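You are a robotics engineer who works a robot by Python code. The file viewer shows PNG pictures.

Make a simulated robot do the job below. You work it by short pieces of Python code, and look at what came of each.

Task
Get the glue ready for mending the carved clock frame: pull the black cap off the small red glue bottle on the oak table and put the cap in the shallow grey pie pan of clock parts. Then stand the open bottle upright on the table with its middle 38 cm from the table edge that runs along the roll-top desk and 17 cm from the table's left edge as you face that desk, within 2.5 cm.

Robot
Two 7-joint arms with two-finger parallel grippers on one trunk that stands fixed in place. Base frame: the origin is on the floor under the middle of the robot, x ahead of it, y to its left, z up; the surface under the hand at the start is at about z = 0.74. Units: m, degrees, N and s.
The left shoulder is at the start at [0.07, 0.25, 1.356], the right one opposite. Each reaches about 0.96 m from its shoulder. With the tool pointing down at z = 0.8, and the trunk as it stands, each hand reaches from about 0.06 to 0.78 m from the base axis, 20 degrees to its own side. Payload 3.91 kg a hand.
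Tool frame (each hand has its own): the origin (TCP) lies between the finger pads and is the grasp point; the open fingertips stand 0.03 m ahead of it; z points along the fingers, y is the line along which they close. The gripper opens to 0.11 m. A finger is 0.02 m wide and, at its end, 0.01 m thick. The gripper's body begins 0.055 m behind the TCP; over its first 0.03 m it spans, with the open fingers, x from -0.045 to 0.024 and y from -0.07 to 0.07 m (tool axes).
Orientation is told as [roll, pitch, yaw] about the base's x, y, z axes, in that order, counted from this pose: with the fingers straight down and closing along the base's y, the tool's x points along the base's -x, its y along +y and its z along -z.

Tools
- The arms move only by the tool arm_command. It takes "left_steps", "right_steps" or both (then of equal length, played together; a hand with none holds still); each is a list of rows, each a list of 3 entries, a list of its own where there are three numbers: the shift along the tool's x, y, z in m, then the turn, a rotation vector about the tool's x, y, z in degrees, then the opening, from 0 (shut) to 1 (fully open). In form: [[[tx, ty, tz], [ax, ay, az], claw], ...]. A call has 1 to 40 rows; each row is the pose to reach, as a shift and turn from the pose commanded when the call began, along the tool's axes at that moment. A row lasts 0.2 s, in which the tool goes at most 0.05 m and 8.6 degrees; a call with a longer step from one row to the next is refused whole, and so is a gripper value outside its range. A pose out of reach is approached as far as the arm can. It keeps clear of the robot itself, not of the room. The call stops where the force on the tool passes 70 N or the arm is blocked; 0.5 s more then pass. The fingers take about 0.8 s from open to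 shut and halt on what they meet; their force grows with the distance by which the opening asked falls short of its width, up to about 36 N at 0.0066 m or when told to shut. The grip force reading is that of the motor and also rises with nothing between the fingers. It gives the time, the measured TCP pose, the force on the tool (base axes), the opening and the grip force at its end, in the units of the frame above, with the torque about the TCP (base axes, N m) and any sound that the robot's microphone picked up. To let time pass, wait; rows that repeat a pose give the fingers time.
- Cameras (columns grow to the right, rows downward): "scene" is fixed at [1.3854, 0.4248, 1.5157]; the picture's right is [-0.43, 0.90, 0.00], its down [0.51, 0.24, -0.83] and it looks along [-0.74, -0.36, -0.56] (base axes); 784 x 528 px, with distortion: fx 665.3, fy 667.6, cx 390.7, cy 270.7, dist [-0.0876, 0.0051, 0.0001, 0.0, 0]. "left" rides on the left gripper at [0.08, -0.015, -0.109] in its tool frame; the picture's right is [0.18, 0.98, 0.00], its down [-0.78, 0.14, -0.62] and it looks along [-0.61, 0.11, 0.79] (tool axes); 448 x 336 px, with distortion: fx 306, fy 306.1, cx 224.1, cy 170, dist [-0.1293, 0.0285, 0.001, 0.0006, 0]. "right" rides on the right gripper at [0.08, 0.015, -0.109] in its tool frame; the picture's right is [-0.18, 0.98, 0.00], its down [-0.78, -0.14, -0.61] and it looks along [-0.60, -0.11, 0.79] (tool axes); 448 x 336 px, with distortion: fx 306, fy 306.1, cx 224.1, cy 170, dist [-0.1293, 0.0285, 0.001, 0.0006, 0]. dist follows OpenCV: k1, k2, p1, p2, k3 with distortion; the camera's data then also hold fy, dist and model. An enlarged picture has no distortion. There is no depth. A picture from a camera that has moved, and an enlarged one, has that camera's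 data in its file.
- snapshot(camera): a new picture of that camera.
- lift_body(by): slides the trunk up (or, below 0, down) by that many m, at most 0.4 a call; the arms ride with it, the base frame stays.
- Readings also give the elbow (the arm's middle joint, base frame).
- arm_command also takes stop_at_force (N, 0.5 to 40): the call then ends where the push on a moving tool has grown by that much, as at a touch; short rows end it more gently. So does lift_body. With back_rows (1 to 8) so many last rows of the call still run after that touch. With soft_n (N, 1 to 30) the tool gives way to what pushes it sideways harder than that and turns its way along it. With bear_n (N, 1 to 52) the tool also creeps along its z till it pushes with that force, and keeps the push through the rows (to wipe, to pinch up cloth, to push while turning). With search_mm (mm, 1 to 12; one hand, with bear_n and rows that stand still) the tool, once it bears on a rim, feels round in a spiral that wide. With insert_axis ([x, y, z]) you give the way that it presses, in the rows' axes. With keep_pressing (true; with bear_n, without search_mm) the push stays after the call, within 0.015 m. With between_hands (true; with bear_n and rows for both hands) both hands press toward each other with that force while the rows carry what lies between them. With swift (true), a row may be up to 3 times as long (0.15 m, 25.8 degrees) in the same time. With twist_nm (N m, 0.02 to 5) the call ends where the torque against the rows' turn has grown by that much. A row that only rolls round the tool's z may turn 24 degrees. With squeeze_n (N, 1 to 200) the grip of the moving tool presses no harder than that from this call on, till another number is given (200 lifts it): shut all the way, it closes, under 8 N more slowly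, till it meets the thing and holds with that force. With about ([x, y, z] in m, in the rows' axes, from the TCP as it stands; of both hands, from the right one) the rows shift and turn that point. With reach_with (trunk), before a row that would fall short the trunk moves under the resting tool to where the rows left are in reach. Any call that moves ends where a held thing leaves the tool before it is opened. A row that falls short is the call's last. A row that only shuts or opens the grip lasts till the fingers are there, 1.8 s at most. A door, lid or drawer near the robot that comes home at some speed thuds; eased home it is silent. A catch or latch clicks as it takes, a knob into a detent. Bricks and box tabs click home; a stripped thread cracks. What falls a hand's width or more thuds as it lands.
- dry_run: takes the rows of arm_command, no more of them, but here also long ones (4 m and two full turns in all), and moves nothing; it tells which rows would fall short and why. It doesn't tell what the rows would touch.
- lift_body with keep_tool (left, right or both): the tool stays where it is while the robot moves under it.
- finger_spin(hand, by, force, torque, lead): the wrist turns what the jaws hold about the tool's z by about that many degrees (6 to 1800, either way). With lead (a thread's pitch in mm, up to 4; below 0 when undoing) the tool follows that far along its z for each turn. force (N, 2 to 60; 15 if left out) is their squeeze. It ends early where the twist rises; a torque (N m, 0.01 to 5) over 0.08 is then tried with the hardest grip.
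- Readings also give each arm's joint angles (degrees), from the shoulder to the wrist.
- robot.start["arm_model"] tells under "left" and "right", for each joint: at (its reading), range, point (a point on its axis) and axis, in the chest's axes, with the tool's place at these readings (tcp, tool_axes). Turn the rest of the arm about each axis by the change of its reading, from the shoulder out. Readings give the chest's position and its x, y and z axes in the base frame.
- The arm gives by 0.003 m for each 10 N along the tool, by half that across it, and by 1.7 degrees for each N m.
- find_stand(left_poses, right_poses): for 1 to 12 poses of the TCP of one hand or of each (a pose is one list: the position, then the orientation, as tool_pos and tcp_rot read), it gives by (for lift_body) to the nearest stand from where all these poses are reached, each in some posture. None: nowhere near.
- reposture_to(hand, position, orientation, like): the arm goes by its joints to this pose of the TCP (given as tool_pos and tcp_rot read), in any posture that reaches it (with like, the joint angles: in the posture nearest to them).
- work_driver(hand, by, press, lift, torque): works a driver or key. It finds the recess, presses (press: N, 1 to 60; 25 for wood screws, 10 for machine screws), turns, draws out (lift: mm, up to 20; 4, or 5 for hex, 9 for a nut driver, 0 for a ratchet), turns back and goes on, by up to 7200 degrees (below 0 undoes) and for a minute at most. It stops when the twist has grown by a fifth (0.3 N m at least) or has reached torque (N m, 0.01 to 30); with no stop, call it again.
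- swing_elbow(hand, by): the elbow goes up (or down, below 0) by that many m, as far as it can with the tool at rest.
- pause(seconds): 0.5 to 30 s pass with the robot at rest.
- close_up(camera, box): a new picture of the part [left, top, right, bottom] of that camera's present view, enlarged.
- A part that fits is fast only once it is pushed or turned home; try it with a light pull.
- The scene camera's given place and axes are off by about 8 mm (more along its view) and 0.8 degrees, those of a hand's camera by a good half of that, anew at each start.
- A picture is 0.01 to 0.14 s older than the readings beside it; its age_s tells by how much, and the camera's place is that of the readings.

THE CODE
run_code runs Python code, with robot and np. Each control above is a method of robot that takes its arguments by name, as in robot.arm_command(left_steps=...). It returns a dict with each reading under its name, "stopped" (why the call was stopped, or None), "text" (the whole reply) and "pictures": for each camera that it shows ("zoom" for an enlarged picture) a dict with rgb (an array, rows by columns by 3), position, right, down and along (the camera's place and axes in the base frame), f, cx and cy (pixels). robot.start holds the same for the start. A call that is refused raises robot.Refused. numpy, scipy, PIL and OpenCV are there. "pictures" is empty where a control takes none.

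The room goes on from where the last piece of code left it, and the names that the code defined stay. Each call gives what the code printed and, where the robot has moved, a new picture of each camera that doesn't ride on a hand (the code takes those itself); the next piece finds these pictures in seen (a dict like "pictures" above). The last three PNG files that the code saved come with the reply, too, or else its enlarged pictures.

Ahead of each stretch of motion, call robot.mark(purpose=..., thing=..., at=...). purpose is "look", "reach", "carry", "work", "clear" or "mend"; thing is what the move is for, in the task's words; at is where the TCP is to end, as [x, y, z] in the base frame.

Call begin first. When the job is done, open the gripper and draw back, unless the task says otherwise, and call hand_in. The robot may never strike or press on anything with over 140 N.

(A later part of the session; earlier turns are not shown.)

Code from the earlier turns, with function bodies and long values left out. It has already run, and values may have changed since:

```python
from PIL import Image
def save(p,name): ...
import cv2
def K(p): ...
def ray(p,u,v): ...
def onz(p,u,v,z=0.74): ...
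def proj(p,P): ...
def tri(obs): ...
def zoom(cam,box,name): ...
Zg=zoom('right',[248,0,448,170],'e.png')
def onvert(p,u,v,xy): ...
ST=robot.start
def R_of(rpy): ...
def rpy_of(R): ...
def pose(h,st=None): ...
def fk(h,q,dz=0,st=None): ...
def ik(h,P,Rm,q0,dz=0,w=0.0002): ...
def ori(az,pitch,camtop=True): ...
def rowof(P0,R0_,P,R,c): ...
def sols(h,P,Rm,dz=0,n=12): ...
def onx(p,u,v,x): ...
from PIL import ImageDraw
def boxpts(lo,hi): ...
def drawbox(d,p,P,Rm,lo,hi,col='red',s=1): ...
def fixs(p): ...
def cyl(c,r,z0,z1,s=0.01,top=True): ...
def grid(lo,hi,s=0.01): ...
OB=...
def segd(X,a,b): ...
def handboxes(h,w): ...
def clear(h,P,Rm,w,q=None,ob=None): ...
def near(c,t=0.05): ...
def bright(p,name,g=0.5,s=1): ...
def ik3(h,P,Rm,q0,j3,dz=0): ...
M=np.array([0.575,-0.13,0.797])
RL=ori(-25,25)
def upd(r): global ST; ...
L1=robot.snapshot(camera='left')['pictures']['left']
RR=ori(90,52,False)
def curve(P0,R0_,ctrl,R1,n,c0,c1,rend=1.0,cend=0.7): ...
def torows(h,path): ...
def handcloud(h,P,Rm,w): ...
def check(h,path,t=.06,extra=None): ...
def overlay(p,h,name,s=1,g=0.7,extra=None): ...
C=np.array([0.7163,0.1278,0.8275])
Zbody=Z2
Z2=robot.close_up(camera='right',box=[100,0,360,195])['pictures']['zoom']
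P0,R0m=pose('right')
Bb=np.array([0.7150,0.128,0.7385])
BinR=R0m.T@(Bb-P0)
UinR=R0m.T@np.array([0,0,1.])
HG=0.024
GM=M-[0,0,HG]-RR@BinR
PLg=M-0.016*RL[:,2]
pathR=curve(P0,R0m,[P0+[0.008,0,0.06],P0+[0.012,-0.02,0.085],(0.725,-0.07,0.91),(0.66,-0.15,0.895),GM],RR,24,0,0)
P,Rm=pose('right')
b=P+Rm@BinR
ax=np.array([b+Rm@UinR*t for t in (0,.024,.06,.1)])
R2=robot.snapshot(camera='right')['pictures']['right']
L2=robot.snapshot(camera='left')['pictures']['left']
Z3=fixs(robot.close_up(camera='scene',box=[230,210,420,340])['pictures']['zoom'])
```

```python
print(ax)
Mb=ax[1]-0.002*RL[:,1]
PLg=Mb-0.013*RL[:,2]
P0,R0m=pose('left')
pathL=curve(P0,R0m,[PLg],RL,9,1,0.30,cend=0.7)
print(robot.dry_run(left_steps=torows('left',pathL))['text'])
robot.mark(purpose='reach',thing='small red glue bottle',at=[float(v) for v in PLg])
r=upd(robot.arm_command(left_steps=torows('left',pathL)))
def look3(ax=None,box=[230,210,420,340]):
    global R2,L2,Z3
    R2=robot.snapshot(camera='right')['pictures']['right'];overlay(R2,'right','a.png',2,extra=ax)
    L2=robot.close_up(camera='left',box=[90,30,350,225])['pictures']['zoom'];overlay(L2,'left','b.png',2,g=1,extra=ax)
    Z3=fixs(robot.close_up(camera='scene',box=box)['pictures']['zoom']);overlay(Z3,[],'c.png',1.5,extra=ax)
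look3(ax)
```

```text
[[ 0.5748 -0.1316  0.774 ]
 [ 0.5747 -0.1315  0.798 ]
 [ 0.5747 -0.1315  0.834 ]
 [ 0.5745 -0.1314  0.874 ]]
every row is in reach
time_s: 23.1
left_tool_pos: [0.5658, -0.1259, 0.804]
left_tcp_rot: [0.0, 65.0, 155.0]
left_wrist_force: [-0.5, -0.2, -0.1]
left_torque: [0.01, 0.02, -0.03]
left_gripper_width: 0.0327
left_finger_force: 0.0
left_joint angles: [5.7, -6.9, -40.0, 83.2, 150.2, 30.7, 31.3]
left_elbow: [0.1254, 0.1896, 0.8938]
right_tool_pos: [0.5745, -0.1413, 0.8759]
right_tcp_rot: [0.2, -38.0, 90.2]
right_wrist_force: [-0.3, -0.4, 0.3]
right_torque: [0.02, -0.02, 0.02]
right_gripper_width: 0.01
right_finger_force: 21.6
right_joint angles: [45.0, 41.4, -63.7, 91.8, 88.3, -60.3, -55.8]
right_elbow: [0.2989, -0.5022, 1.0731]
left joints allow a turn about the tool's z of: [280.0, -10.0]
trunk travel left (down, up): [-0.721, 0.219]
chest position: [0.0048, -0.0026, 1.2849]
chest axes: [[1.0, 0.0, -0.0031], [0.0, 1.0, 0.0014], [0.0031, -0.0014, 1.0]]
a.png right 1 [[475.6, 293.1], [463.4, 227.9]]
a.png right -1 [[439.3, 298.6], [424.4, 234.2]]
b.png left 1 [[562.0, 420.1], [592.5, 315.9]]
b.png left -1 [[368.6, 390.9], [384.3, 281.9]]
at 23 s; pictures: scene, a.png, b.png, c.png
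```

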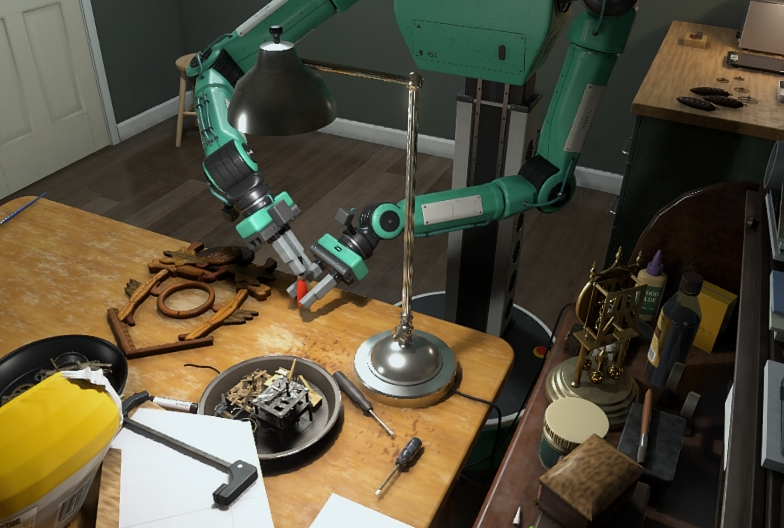

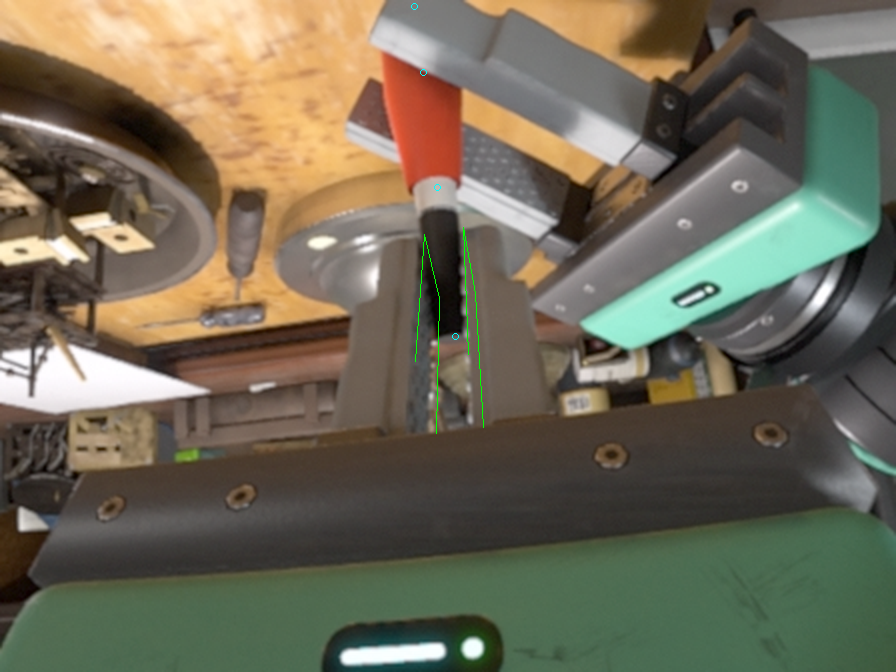

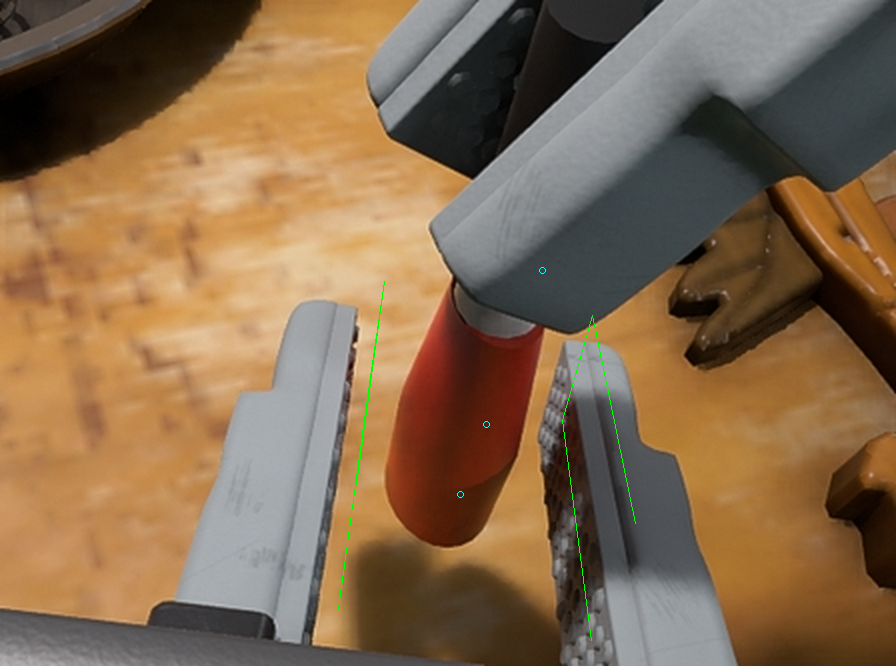

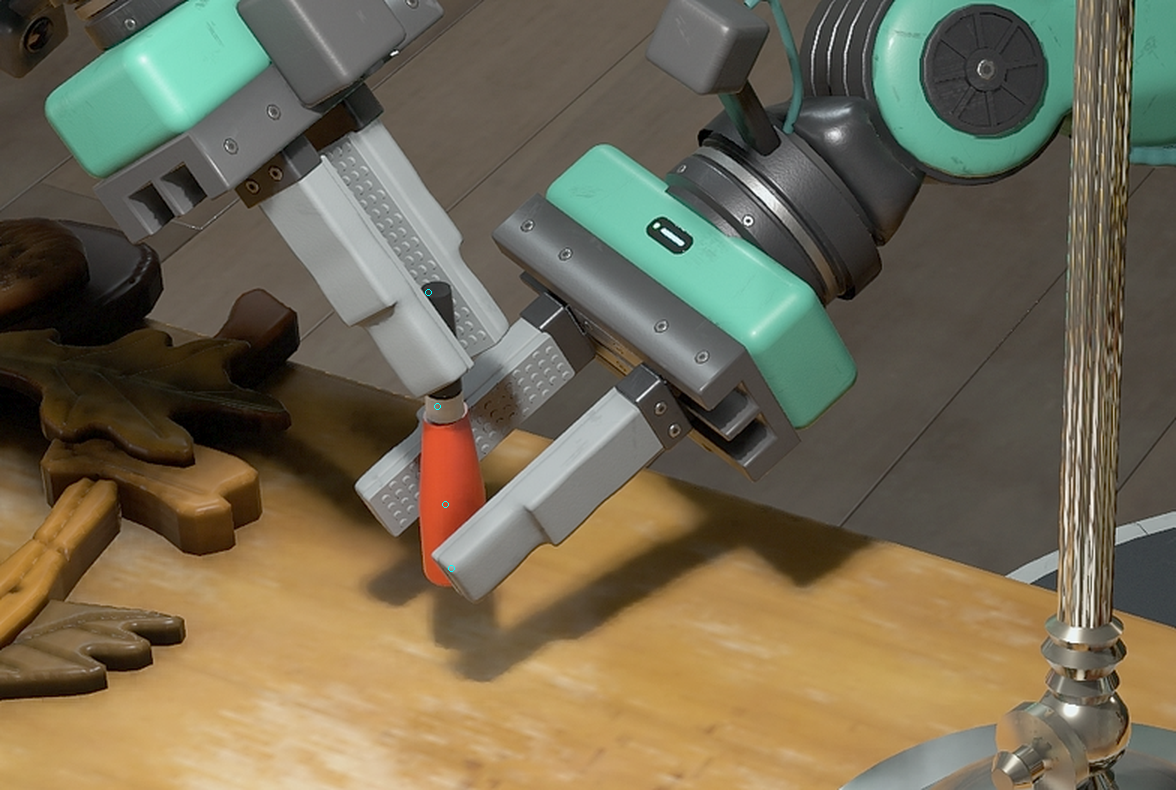

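```python
r=upd(robot.arm_command(left_steps=[[[0,-0.0003,0],[0,0,0],0.22],[[0,-0.0003,0],[0,0,0],0.0]],squeeze_n=16))
look3()
```

```text
time_s: 24.7
left_tool_pos: [0.5656, -0.125, 0.8034]
left_tcp_rot: [0.2, 64.8, 155.2]
left_wrist_force: [0.4, -1.0, 1.3]
left_torque: [-0.01, -0.01, 0.0]
left_gripper_width: 0.0181
left_finger_force: 13.2
left_joint angles: [5.8, -6.9, -40.0, 83.1, 150.4, 30.8, 31.3]
left_elbow: [0.1254, 0.1896, 0.8938]
right_tool_pos: [0.574, -0.1409, 0.876]
right_tcp_rot: [-0.1, -38.0, 90.3]
right_wrist_force: [0.3, 0.3, -1.5]
right_torque: [0.07, -0.06, -0.04]
right_gripper_width: 0.01
right_finger_force: 21.6
right_joint angles: [45.1, 41.4, -63.8, 92.0, 88.0, -60.1, -55.6]
right_elbow: [0.2989, -0.5022, 1.0731]
left joints allow a turn about the tool's z of: [280.0, -10.0]
trunk travel left (down, up): [-0.721, 0.219]
chest position: [0.0047, -0.0025, 1.2849]
chest axes: [[1.0, 0.0, -0.003], [0.0, 1.0, 0.0014], [0.003, -0.0014, 1.0]]
a.png right 1 [[476.9, 289.0], [465.0, 223.3]]
a.png right -1 [[440.6, 294.4], [426.0, 229.6]]
b.png left 1 [[501.4, 402.1], [527.4, 295.1]]
b.png left -1 [[393.4, 385.9], [411.1, 276.2]]
at 25 s; pictures: scene, a.png, b.png, c.png
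```

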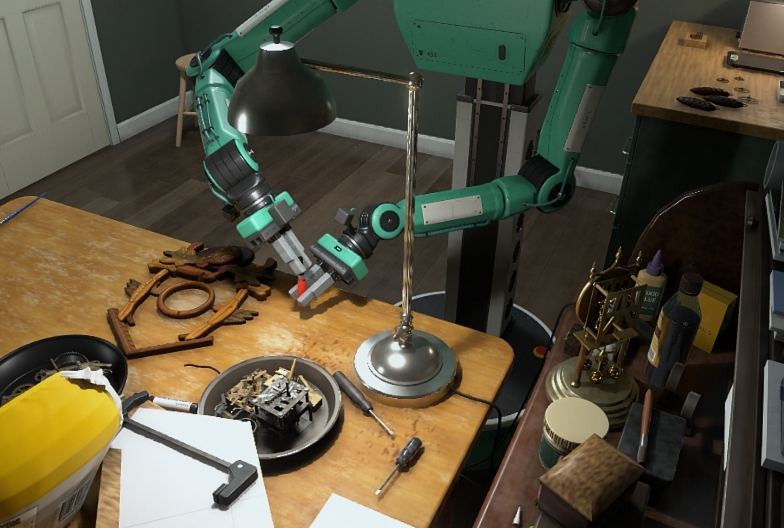

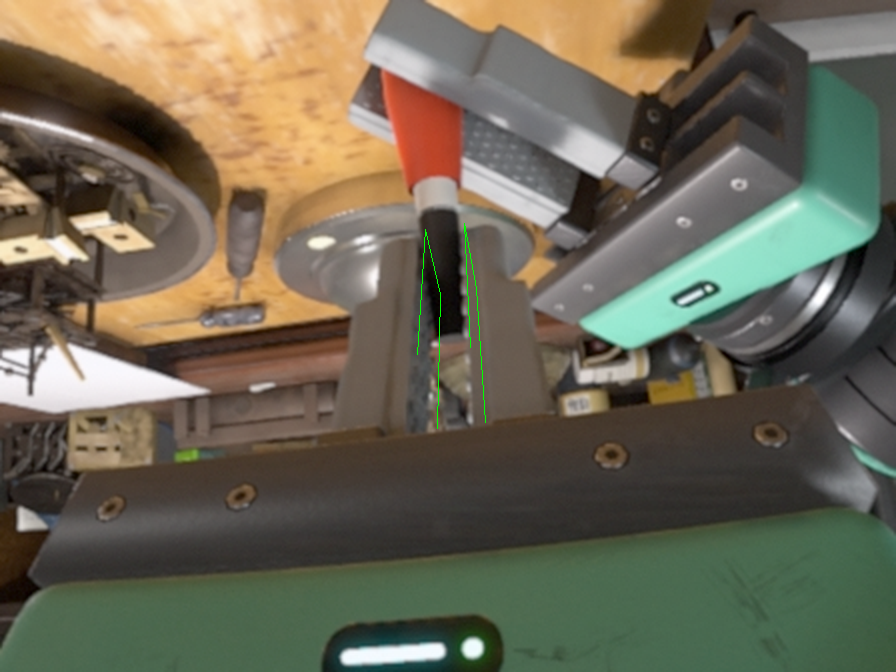

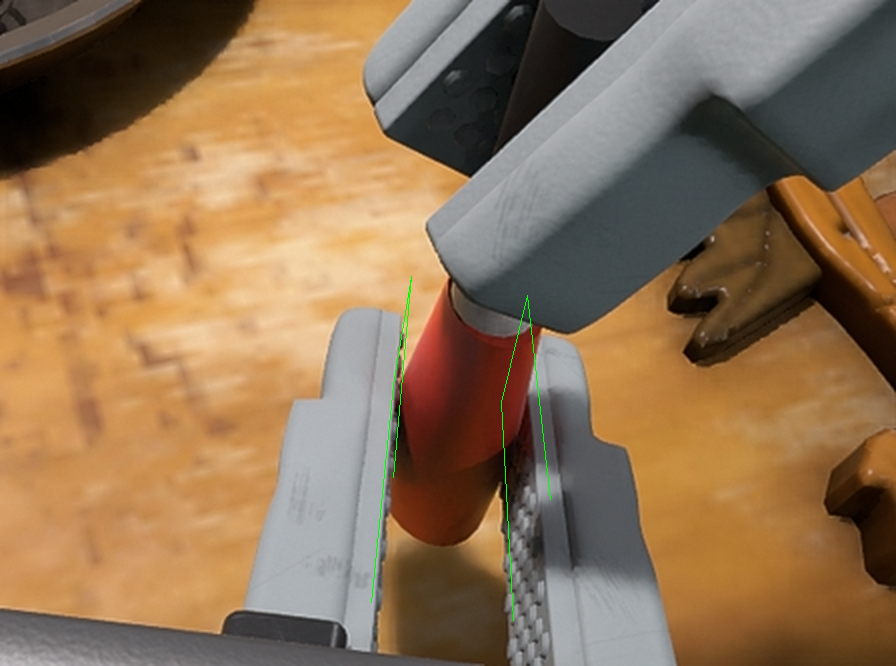

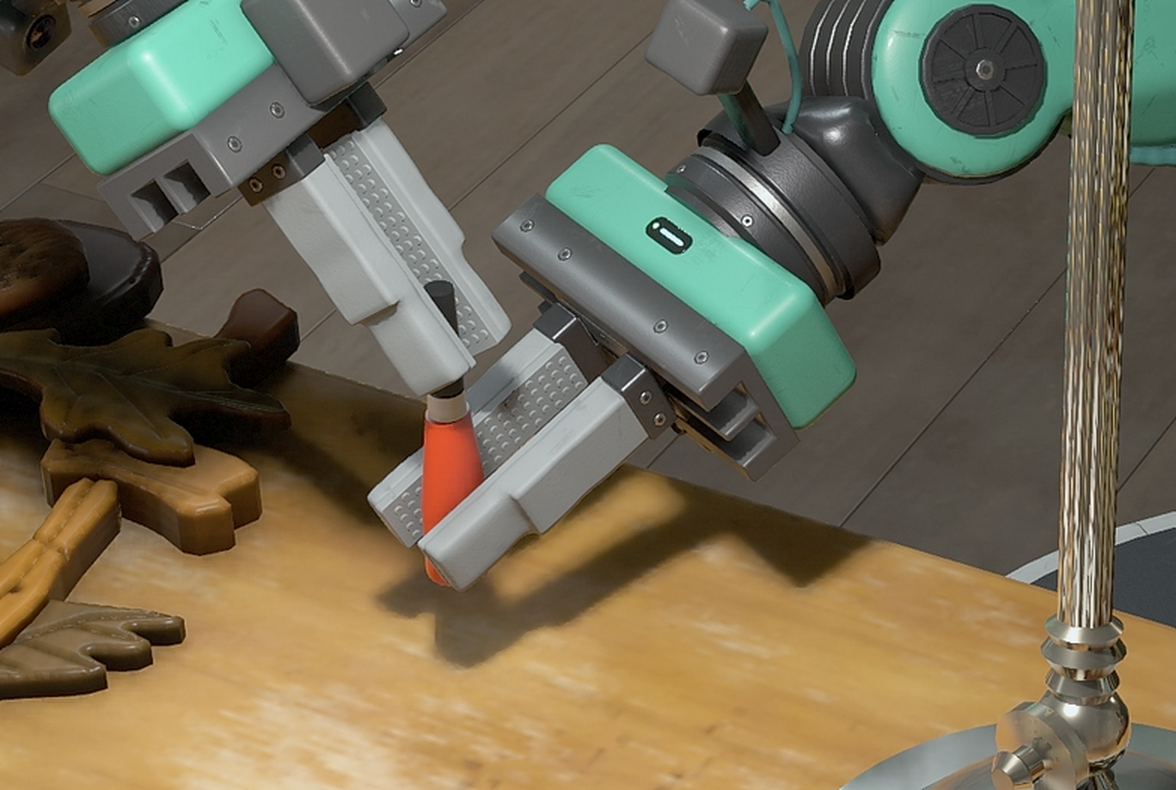

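```python
PL,RLm=pose('left');BinL=RLm.T@(np.array([0.575,-0.130,0.774])-PL)
P0,R0m=pose('right')
hs=[.001,.003,.006,.009,.013,.017,.022,.027,.032,.037,.042,.046,.048]
path=[(P0+[0,0,h],R0m,0) for h in hs]
robot.mark(purpose='work',thing='black cap (pull it off the glue bottle)',at=[float(v) for v in path[-1][0]])
r=upd(robot.arm_command(right_steps=torows('right',path),stop_at_force=22))
look3(box=[230,190,420,320])
```

```text
time_s: 27.6
left_tool_pos: [0.5659, -0.1248, 0.8032]
left_tcp_rot: [0.2, 64.8, 155.1]
left_wrist_force: [-0.5, -0.6, -0.4]
left_torque: [0.06, 0.02, -0.02]
left_gripper_width: 0.0181
left_finger_force: 13.7
left_joint angles: [5.8, -6.9, -40.0, 83.0, 150.4, 30.7, 31.3]
left_elbow: [0.1254, 0.1896, 0.8938]
right_tool_pos: [0.5755, -0.1395, 0.9249]
right_tcp_rot: [-0.2, -37.7, 90.4]
right_wrist_force: [0.3, -0.7, -0.1]
right_torque: [0.0, 0.0, 0.03]
right_gripper_width: 0.01
right_finger_force: 21.3
right_joint angles: [47.9, 42.9, -62.3, 96.4, 88.6, -63.6, -51.1]
right_elbow: [0.3043, -0.5106, 1.0871]
right joints allow a turn about the tool's z of: [220.0, -120.0]
trunk travel left (down, up): [-0.721, 0.219]
chest position: [0.0047, -0.0026, 1.2849]
chest axes: [[1.0, 0.0, -0.0031], [0.0, 1.0, 0.0014], [0.0031, -0.0014, 1.0]]
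heard: pop
a.png right 1 [[474.0, 292.3], [461.8, 227.4]]
a.png right -1 [[437.9, 297.7], [423.1, 233.7]]
b.png left 1 [[501.7, 402.5], [527.8, 295.6]]
b.png left -1 [[393.8, 386.1], [411.6, 276.4]]
at 28 s; pictures: scene, a.png, b.png, c.png
```

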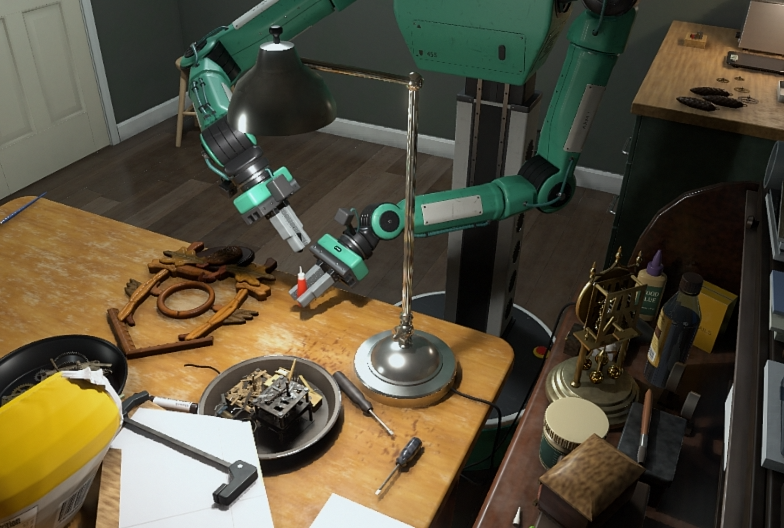

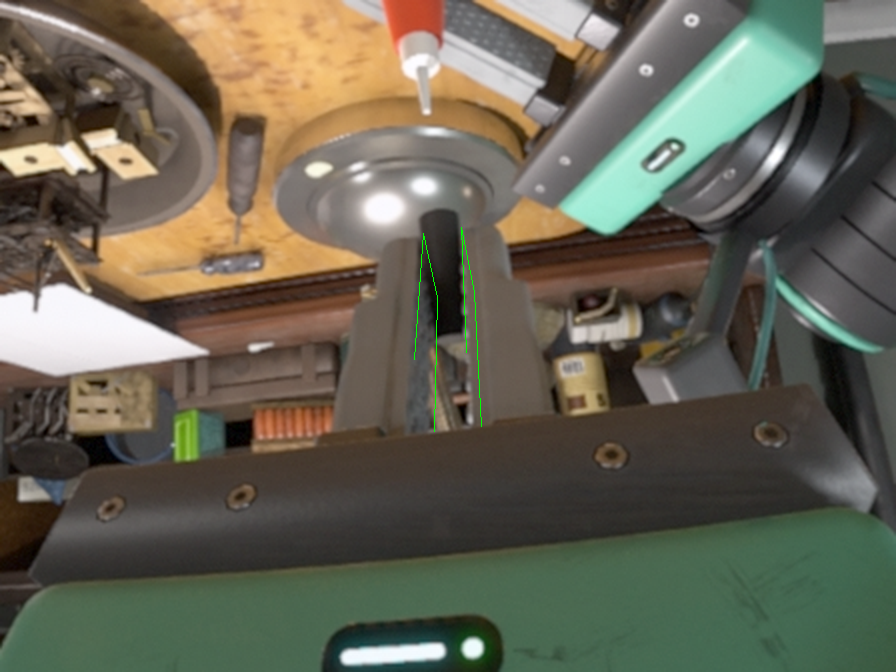

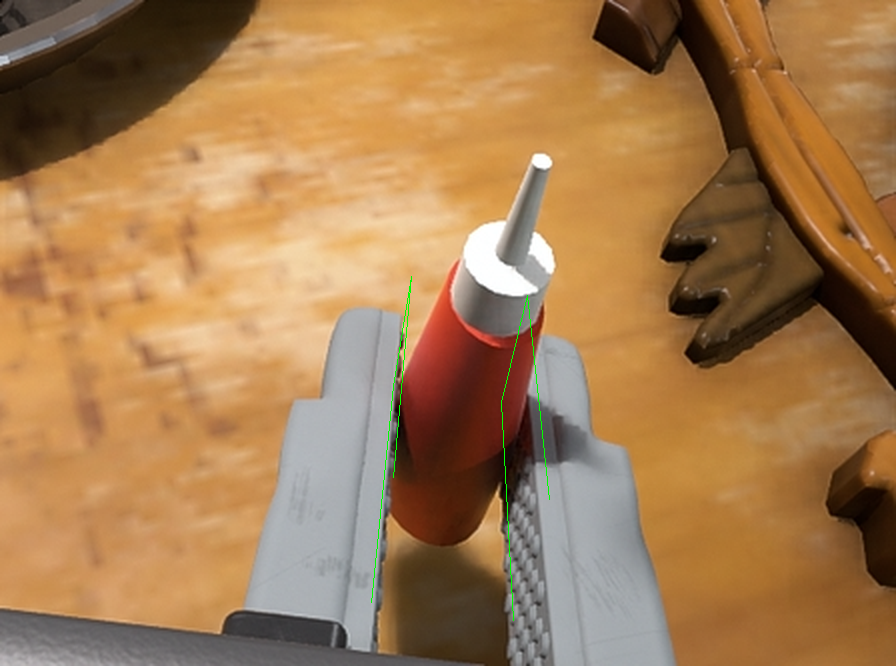

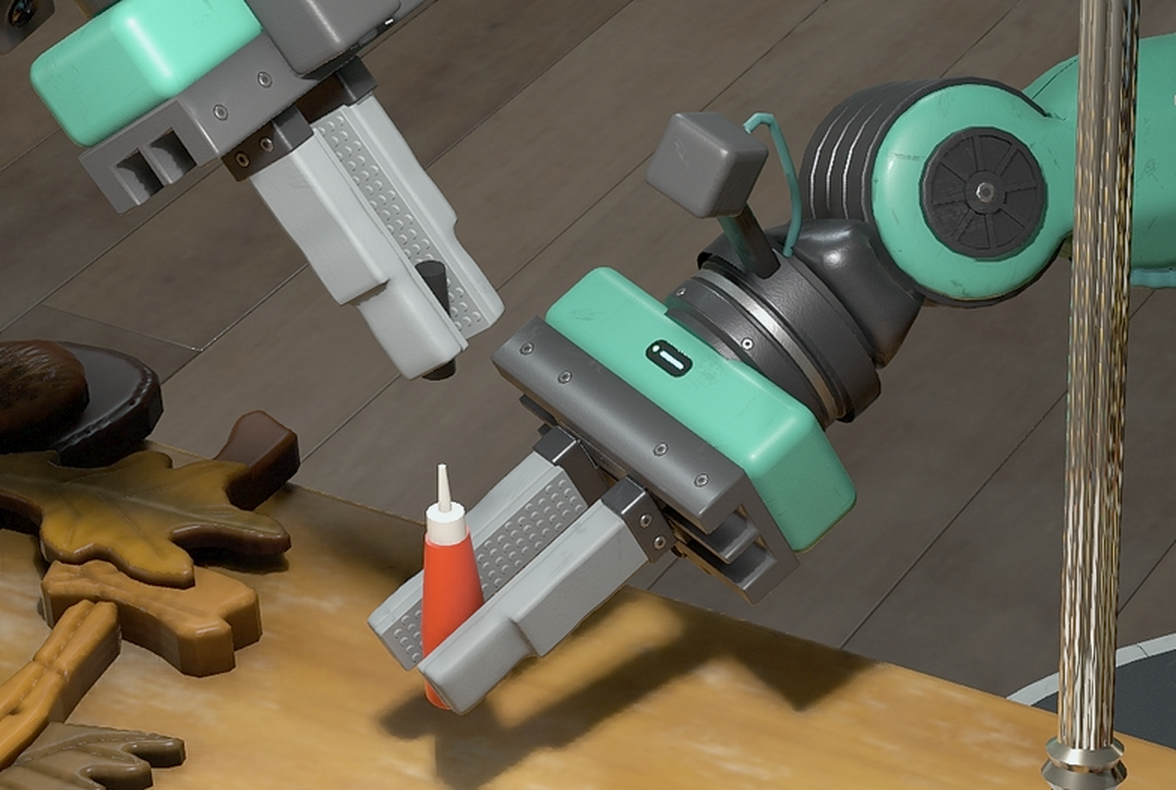

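```python
def topdown(p,z,x0=0.68,x1=0.93,y0=-0.18,y1=0.07,n=600):
    xs=np.linspace(x1,x0,n);ys=np.linspace(y1,y0,n);X,Y=np.meshgrid(xs,ys,indexing='ij')
    uv=proj(p,np.c_[X.ravel(),Y.ravel(),np.full(n*n,z)]).reshape(n,n,2).astype(np.float32)
    a=cv2.remap(np.array(p['rgb']),uv[...,0],uv[...,1],cv2.INTER_CUBIC);im=Image.fromarray((255*(a/255.)**.7).astype(np.uint8));d=ImageDraw.Draw(im)
    for x in np.arange(np.ceil(x0*50)/50,x1,.02):
        v=(x1-x)/(x1-x0)*n;d.text((0,v-5),'%.2f'%x,fill='cyan')
        for y in np.arange(np.ceil(y0*50)/50,y1,.02):
            u=(y1-y)/(y1-y0)*n;d.ellipse([u-1,v-1,u+1,v+1],fill='cyan');d.text((u-12,0),'%.2f'%y,fill='cyan')
    return im
Zp=fixs(robot.close_up(camera='scene',box=[180,330,380,480])['pictures']['zoom'])
im=Image.new('RGB',(1200,1200))
for i,p in enumerate((Zg,L1,R2,Zp)): im.paste(topdown(p,0.743),((i%2)*600,(i//2)*600))
im.save('a.png')
print('coil hub',tri([(Zg,179,142),(L1,215/2,132/2),(R2,97/2,87/2)]))
print('bellows hole',tri([(Zg,256,162),(L1,104/2,118/2),(R2,124/2,160/2)]))
print('bellows2 hole',tri([(Zg,194,202),(L1,181/2,49/2),(R2,30/2,160/2)]))
print('hand tip',tri([(Zp,450,101),(R2,89/2,291/2)]))
```

```text
coil hub (array([ 0.7397, -0.0638,  0.7535]), [np.float64(0.006851005136271664), np.float64(0.006948357838844945), np.float64(0.0060902056220874965)])
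bellows hole (array([ 0.7662, -0.0041,  0.7539]), [np.float64(0.006847684527383379), np.float64(0.006501592748889725), np.float64(0.0059018863708764505)])
bellows2 hole (array([ 0.7796, -0.0573,  0.7809]), [np.float64(0.00675240344063106), np.float64(0.005910322250425408), np.float64(0.005719953329545896)])
hand tip (array([ 0.7704, -0.0171,  0.8426]), [np.float64(0.001232610157942822), np.float64(0.0012326101579428468)])
at 28 s; pictures: a.png
```

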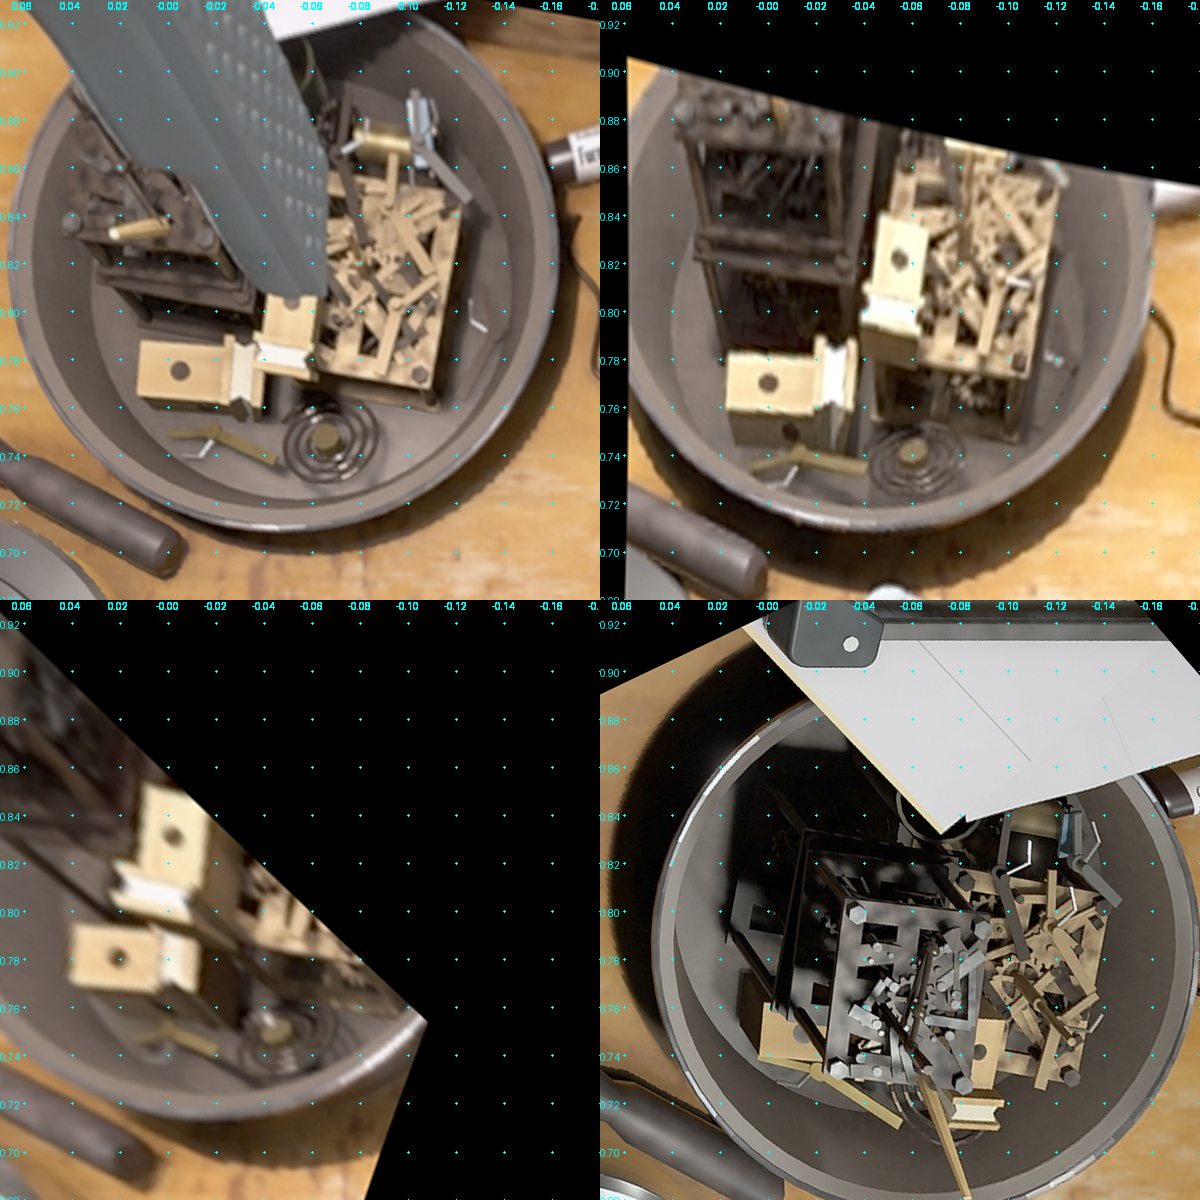

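```python
PC=(0.805,-0.052)
OB['pan']=np.vstack([cyl(PC,.087+.02*t,.743+.029*t,.7431+.029*t,.003,False) for t in np.linspace(0,1,8)]+[cyl(PC,.111,.772,.7721,.003,False)])
OB['parts']=np.vstack([grid((.757,-.112,.745),(.83,-.045,.778),.004),grid((.762,-.066,.778),(.8,-.042,.79),.004),grid((.755,-.04,.745),(.785,.012,.76),.004),grid((.788,-.045,.745),(.86,.022,.815),.005),np.linspace([.77,-.017,.843],[.82,-.015,.83],15),cyl((.79,-.085),.004,.78,.81)])
capb=BinR+UinR*0.0675
PL,RLm=pose('left');bb=PL+RLm@BinL
oth=np.vstack([handcloud('left',PL,RLm,.018),cyl(bb[:2],.011,bb[2],bb[2]+.06,.005),cyl(bb[:2],.005,bb[2]+.06,bb[2]+.09,.005)])
ob={k:OB[k] for k in('pan','parts','lampbase','pole')};ob['other']=oth
for az,p in ((35,66),(45,60),(45,66),(55,60)):
  for xy in ((.731,-.06),(.733,-.07),(.733,-.08)):
    Rm=ori(az,p,False);P=np.r_[xy,0.751]-Rm@capb
    q,e=ik('right',P,Rm,np.array(ST['right_joint angles']));print(az,p,xy,round(e,3),near(clear('right',P,Rm,.018,q,ob),.07))
```

```text
35 66 (0.731, -0.06) 0.0 {'pan': ('f1', 0.01), 'parts': ('f2', 0.001), 'other': ('cam', 0.011)}
35 66 (0.733, -0.07) 0.0 {'pan': ('f1', 0.012), 'parts': ('f2', 0.0), 'other': ('cam', 0.008)}
35 66 (0.733, -0.08) 0.0 {'pan': ('f1', 0.011), 'parts': ('f2', 0.0), 'other': ('cam', 0.007)}
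45 60 (0.731, -0.06) 0.0 {'pan': ('f1', 0.007), 'parts': ('f2', 0.001), 'other': ('cam', 0.01)}
45 60 (0.733, -0.07) 0.0 {'pan': ('f1', 0.009), 'parts': ('f2', 0.0), 'other': ('cam', 0.017)}
45 60 (0.733, -0.08) 0.0 {'pan': ('f1', 0.008), 'parts': ('f2', 0.0), 'other': ('cam', 0.019)}
45 66 (0.731, -0.06) 0.0 {'pan': ('f1', 0.007), 'parts': ('f2', 0.001), 'other': ('cam', 0.017)}
45 66 (0.733, -0.07) 0.0 {'pan': ('f1', 0.009), 'parts': ('f2', 0.0), 'other': ('cam', 0.022)}
45 66 (0.733, -0.08) 0.0 {'pan': ('f1', 0.008), 'parts': ('f2', 0.0), 'other': ('cam', 0.026)}
55 60 (0.731, -0.06) 0.0 {'pan': ('f1', 0.006), 'parts': ('f2', 0.001), 'other': ('cam', 0.03)}
55 60 (0.733, -0.07) 0.0 {'pan': ('f1', 0.007), 'parts': ('f2', 0.0), 'other': ('cam', 0.035)}
55 60 (0.733, -0.08) 0.0 {'pan': ('f1', 0.006), 'parts': ('f2', 0.0), 'other': ('cam', 0.039)}
at 28 s; pictures: none, as the robot has not moved
```

```python
RD=ori(55,64,False);D=np.array([.725,-.064,.755]);PD=D-RD@capb;PH=PD+[0,0,.038]
q,e=ik('right',PD,RD,np.array(ST['right_joint angles']));print(near(clear('right',PD,RD,.018,q,ob),.07))
P0,R0m=pose('right')
pathR=curve(P0,R0m,[P0+[.06,-.005,.008],PH+[-.015,-.02,.07],PH],RD,16,0,0)
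q=np.array(ST['right_joint angles']);mn=1
for P,Rm,c in pathR:
    q,e=ik('right',P,Rm,q);cl=clear('right',P,Rm,.01,q,ob);mn=min(mn,min(v[1] for v in cl.values()));print(P.round(3),near(cl))
t=robot.dry_run(right_steps=torows('right',pathR))['text'];print(t,mn)
assert mn>0.012 and t.startswith('every')
robot.mark(purpose='carry',thing='black cap (into the grey pie pan)',at=[float(v) for v in PD])
r=upd(robot.arm_command(right_steps=torows('right',pathR)))
P,Rm=pose('right');ex=np.array([P+Rm@capb,D,[D[0],D[1],.743]])
R3=robot.snapshot(camera='right')['pictures']['right'];overlay(R3,'right','a.png',2,extra=ex)
L3=robot.snapshot(camera='left')['pictures']['left'];overlay(L3,[],'b.png',2,extra=ex)
Z3=fixs(robot.close_up(camera='scene',box=[190,300,380,430])['pictures']['zoom']);overlay(Z3,[],'c.png',1.5,extra=ex)
```

```text
{'pan': ('f1', 0.003), 'parts': ('f2', 0.006), 'other': ('cam', 0.034)}
[ 0.577 -0.14   0.925] {'other': ('g1', 0.03)}
[ 0.582 -0.14   0.926] {'other': ('f1', 0.032)}
[ 0.591 -0.139  0.926] {'other': ('f1', 0.032)}
[ 0.602 -0.138  0.926] {'other': ('f1', 0.033)}
[ 0.617 -0.135  0.924] {'other': ('f1', 0.038)}
[ 0.633 -0.129  0.92 ] {'other': ('f1', 0.048)}
[ 0.65  -0.121  0.914] {}
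[ 0.666 -0.112  0.906] {}
[ 0.682 -0.102  0.895] {}
[ 0.695 -0.092  0.883] {}
[ 0.705 -0.084  0.87 ] {}
[ 0.713 -0.077  0.857] {}
[ 0.718 -0.072  0.846] {'pan': ('f1', 0.043), 'parts': ('f2', 0.037), 'other': ('cam', 0.048)}
[ 0.721 -0.068  0.837] {'pan': ('f1', 0.036), 'parts': ('f2', 0.029), 'other': ('cam', 0.043)}
[ 0.723 -0.066  0.831] {'pan': ('f1', 0.031), 'parts': ('f2', 0.023), 'other': ('cam', 0.041)}
[ 0.723 -0.066  0.829] {'pan': ('f1', 0.03), 'parts': ('f2', 0.021), 'other': ('cam', 0.04)}
every row is in reach 0.021
time_s: 31.1
left_tool_pos: [0.5658, -0.1247, 0.8033]
left_tcp_rot: [0.2, 64.9, 155.2]
left_wrist_force: [-0.4, 1.2, 0.0]
left_torque: [0.0, 0.01, -0.01]
left_gripper_width: 0.0181
left_finger_force: 13.3
left_joint angles: [5.7, -7.0, -40.0, 83.1, 150.3, 30.8, 31.3]
left_elbow: [0.1254, 0.1896, 0.8938]
right_tool_pos: [0.7243, -0.0663, 0.8289]
right_tcp_rot: [0.1, -26.2, 54.9]
right_wrist_force: [0.4, -0.2, -0.3]
right_torque: [-0.02, -0.04, -0.01]
right_gripper_width: 0.01
right_finger_force: 21.7
right_joint angles: [54.0, 18.7, -68.6, 63.6, 63.6, -56.5, -17.0]
right_elbow: [0.3815, -0.3601, 1.0625]
right joints allow a turn about the tool's z of: [220.0, -160.0]
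trunk travel left (down, up): [-0.721, 0.219]
chest position: [0.0049, -0.0007, 1.2864]
chest axes: [[1.0, 0.0, -0.0035], [0.0, 1.0, 0.0008], [0.0035, -0.0008, 1.0]]
a.png right 1 [[471.2, 293.1], [459.0, 228.0]]
a.png right -1 [[435.0, 298.5], [420.2, 234.2]]
at 31 s; pictures: scene, a.png, b.png, c.png
```

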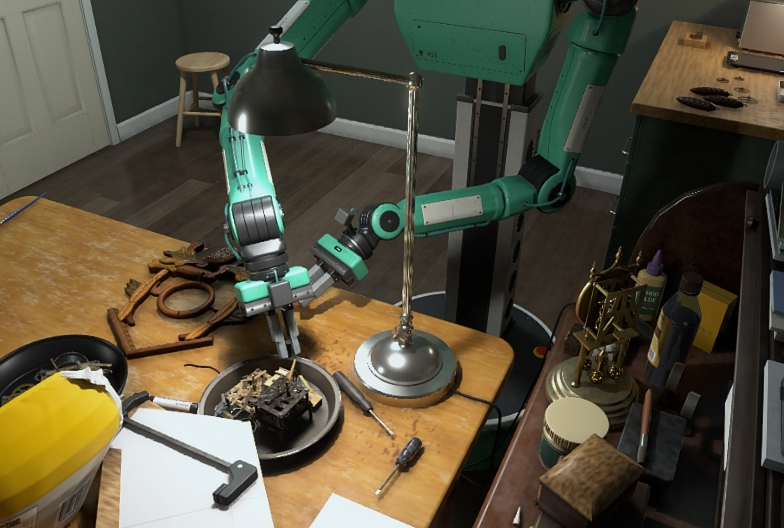

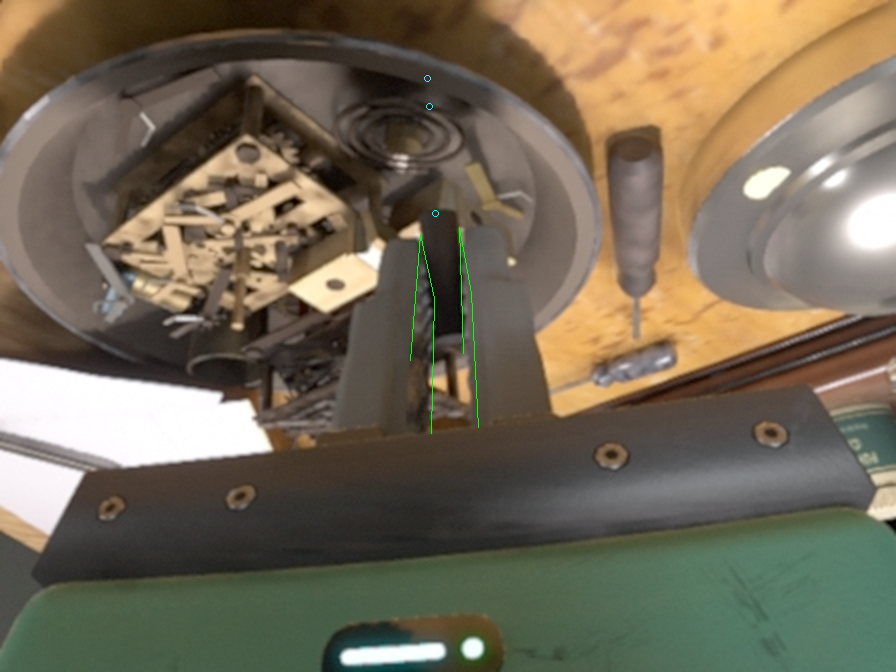

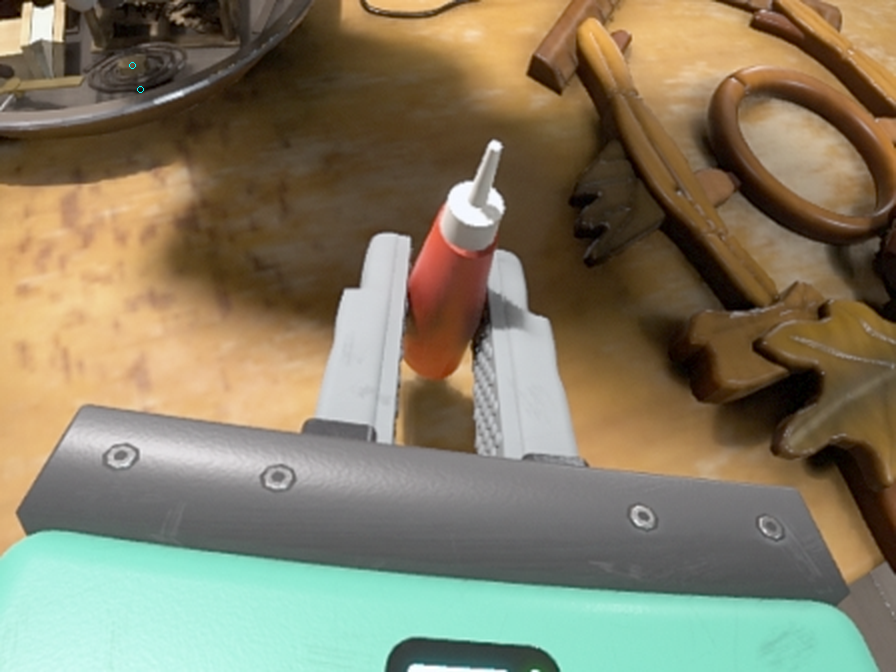

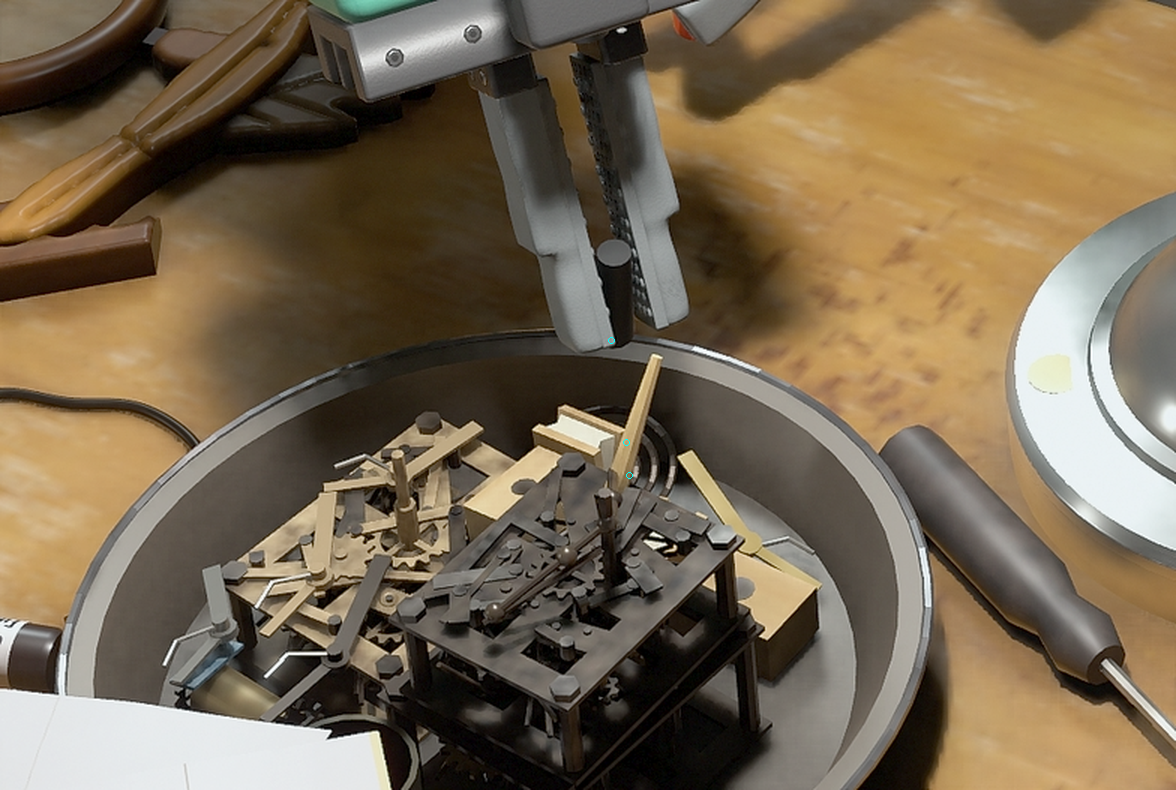

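```python
print('post',tri([(R3,248/2,152/2),(Z3,428/1.5,420/1.5)]))
print('post2',tri([(R3,112/2,243/2),(Z3,233/1.5,572/1.5)]))
print('bellows2 hole',tri([(R3,335/2,284/2),(Z3,524/1.5,486/1.5)]))
print('coil hub',tri([(R3,404/2,139/2),(R2,97/2,87/2),(Zg,179,142)]))
print('hand end',tri([(R3,472/2,164/2),(Z3,686/1.5,454/1.5)]))
print('hand hub',tri([(R3,490/2,204/2),(Z3,750/1.5,540/1.5)]))
print('floor edge',[onz(R3,u/2,v/2,.743)[:2] for u,v in [(250,60),(330,66),(480,115),(520,155),(535,200)]])
print('rim',[onz(R3,u/2,v/2,.772)[:2] for u,v in [(250,33),(400,47),(500,88),(570,145),(600,215)]])
print('rim scene',[onz(Z3,u/1.5,v/1.5,.772)[:2] for u,v in [(400,347),(560,330),(700,350),(830,415),(925,550)]])
print('coil',[onz(R3,u/2,v/2,.755)[:2] for u,v in [(337,130),(465,135),(400,97),(400,171)]])
print('bellows2',[onz(Z3,u/1.5,v/1.5,.785)[:2] for u,v in [(535,428),(565,407),(615,428)]])
print('bellows1',[onz(Z3,u/1.5,v/1.5,.758)[:2] for u,v in [(820,590),(770,640)]])
```

```text
post (array([ 0.7564, -0.1034,  0.7739]), [np.float64(0.0013837885122954014), np.float64(0.0013837885122954493)])
post2 (array([ 0.8233, -0.1163,  0.7712]), [np.float64(0.002612988352403872), np.float64(0.002612988352403955)])
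bellows2 hole (array([ 0.7776, -0.0582,  0.7869]), [np.float64(0.0006347154274305556), np.float64(0.000634715427430746)])
coil hub (array([ 0.7354, -0.0686,  0.765 ]), [np.float64(0.0030670901096762084), np.float64(0.0027161317682012757), np.float64(0.005726887224999133)])
hand end (array([ 0.7283, -0.0428,  0.7621]), [np.float64(0.0003224898394055109), np.float64(0.0003224898394053662)])
hand hub (array([ 0.7428, -0.0152,  0.7543]), [np.float64(0.0008813152447722927), np.float64(0.0008813152447721868)])
floor edge [array([ 0.7529, -0.1063]), array([ 0.7402, -0.0879]), array([ 0.7242, -0.0411]), array([ 0.727 , -0.0168]), array([0.7386, 0.0071])]
rim [array([ 0.725 , -0.1201]), array([ 0.7065, -0.0929]), array([ 0.699 , -0.0669]), array([ 0.6985, -0.0371]), array([ 0.7101, -0.0027])]
rim scene [array([ 0.7344, -0.1297]), array([ 0.7095, -0.0939]), array([ 0.6998, -0.0546]), array([ 0.7069, -0.0093]), array([0.7405, 0.0384])]
coil [array([ 0.7494, -0.0782]), array([ 0.726 , -0.0479]), array([ 0.728 , -0.0725]), array([ 0.7507, -0.052 ])]
bellows2 [array([ 0.7568, -0.0695]), array([ 0.7465, -0.0668]), array([ 0.7476, -0.0505])]
bellows1 [array([0.7531, 0.0134]), array([0.7741, 0.0107])]
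at 31 s; pictures: none, as the robot has not moved
```

```python
Z4=robot.close_up(camera='right',box=[20,0,260,180])['pictures']['zoom']
ex=np.array([[.74,-.092,.743],[.74,-.092,.76],[.785,-.127,.743],[.785,-.127,.76]])
overlay(Z4,[],'a.png',2.6,g=.6,extra=ex)
Z5=fixs(robot.close_up(camera='scene',box=[195,340,335,434])['pictures']['zoom']);overlay(Z5,[],'b.png',1.5,g=.55,extra=ex)
Z6=robot.close_up(camera='left',box=[0,0,170,90])['pictures']['zoom'];overlay(Z6,[],'c.png',2.5,g=.7,extra=ex)
```

```text
at 31 s; pictures: a.png, b.png, c.png
```

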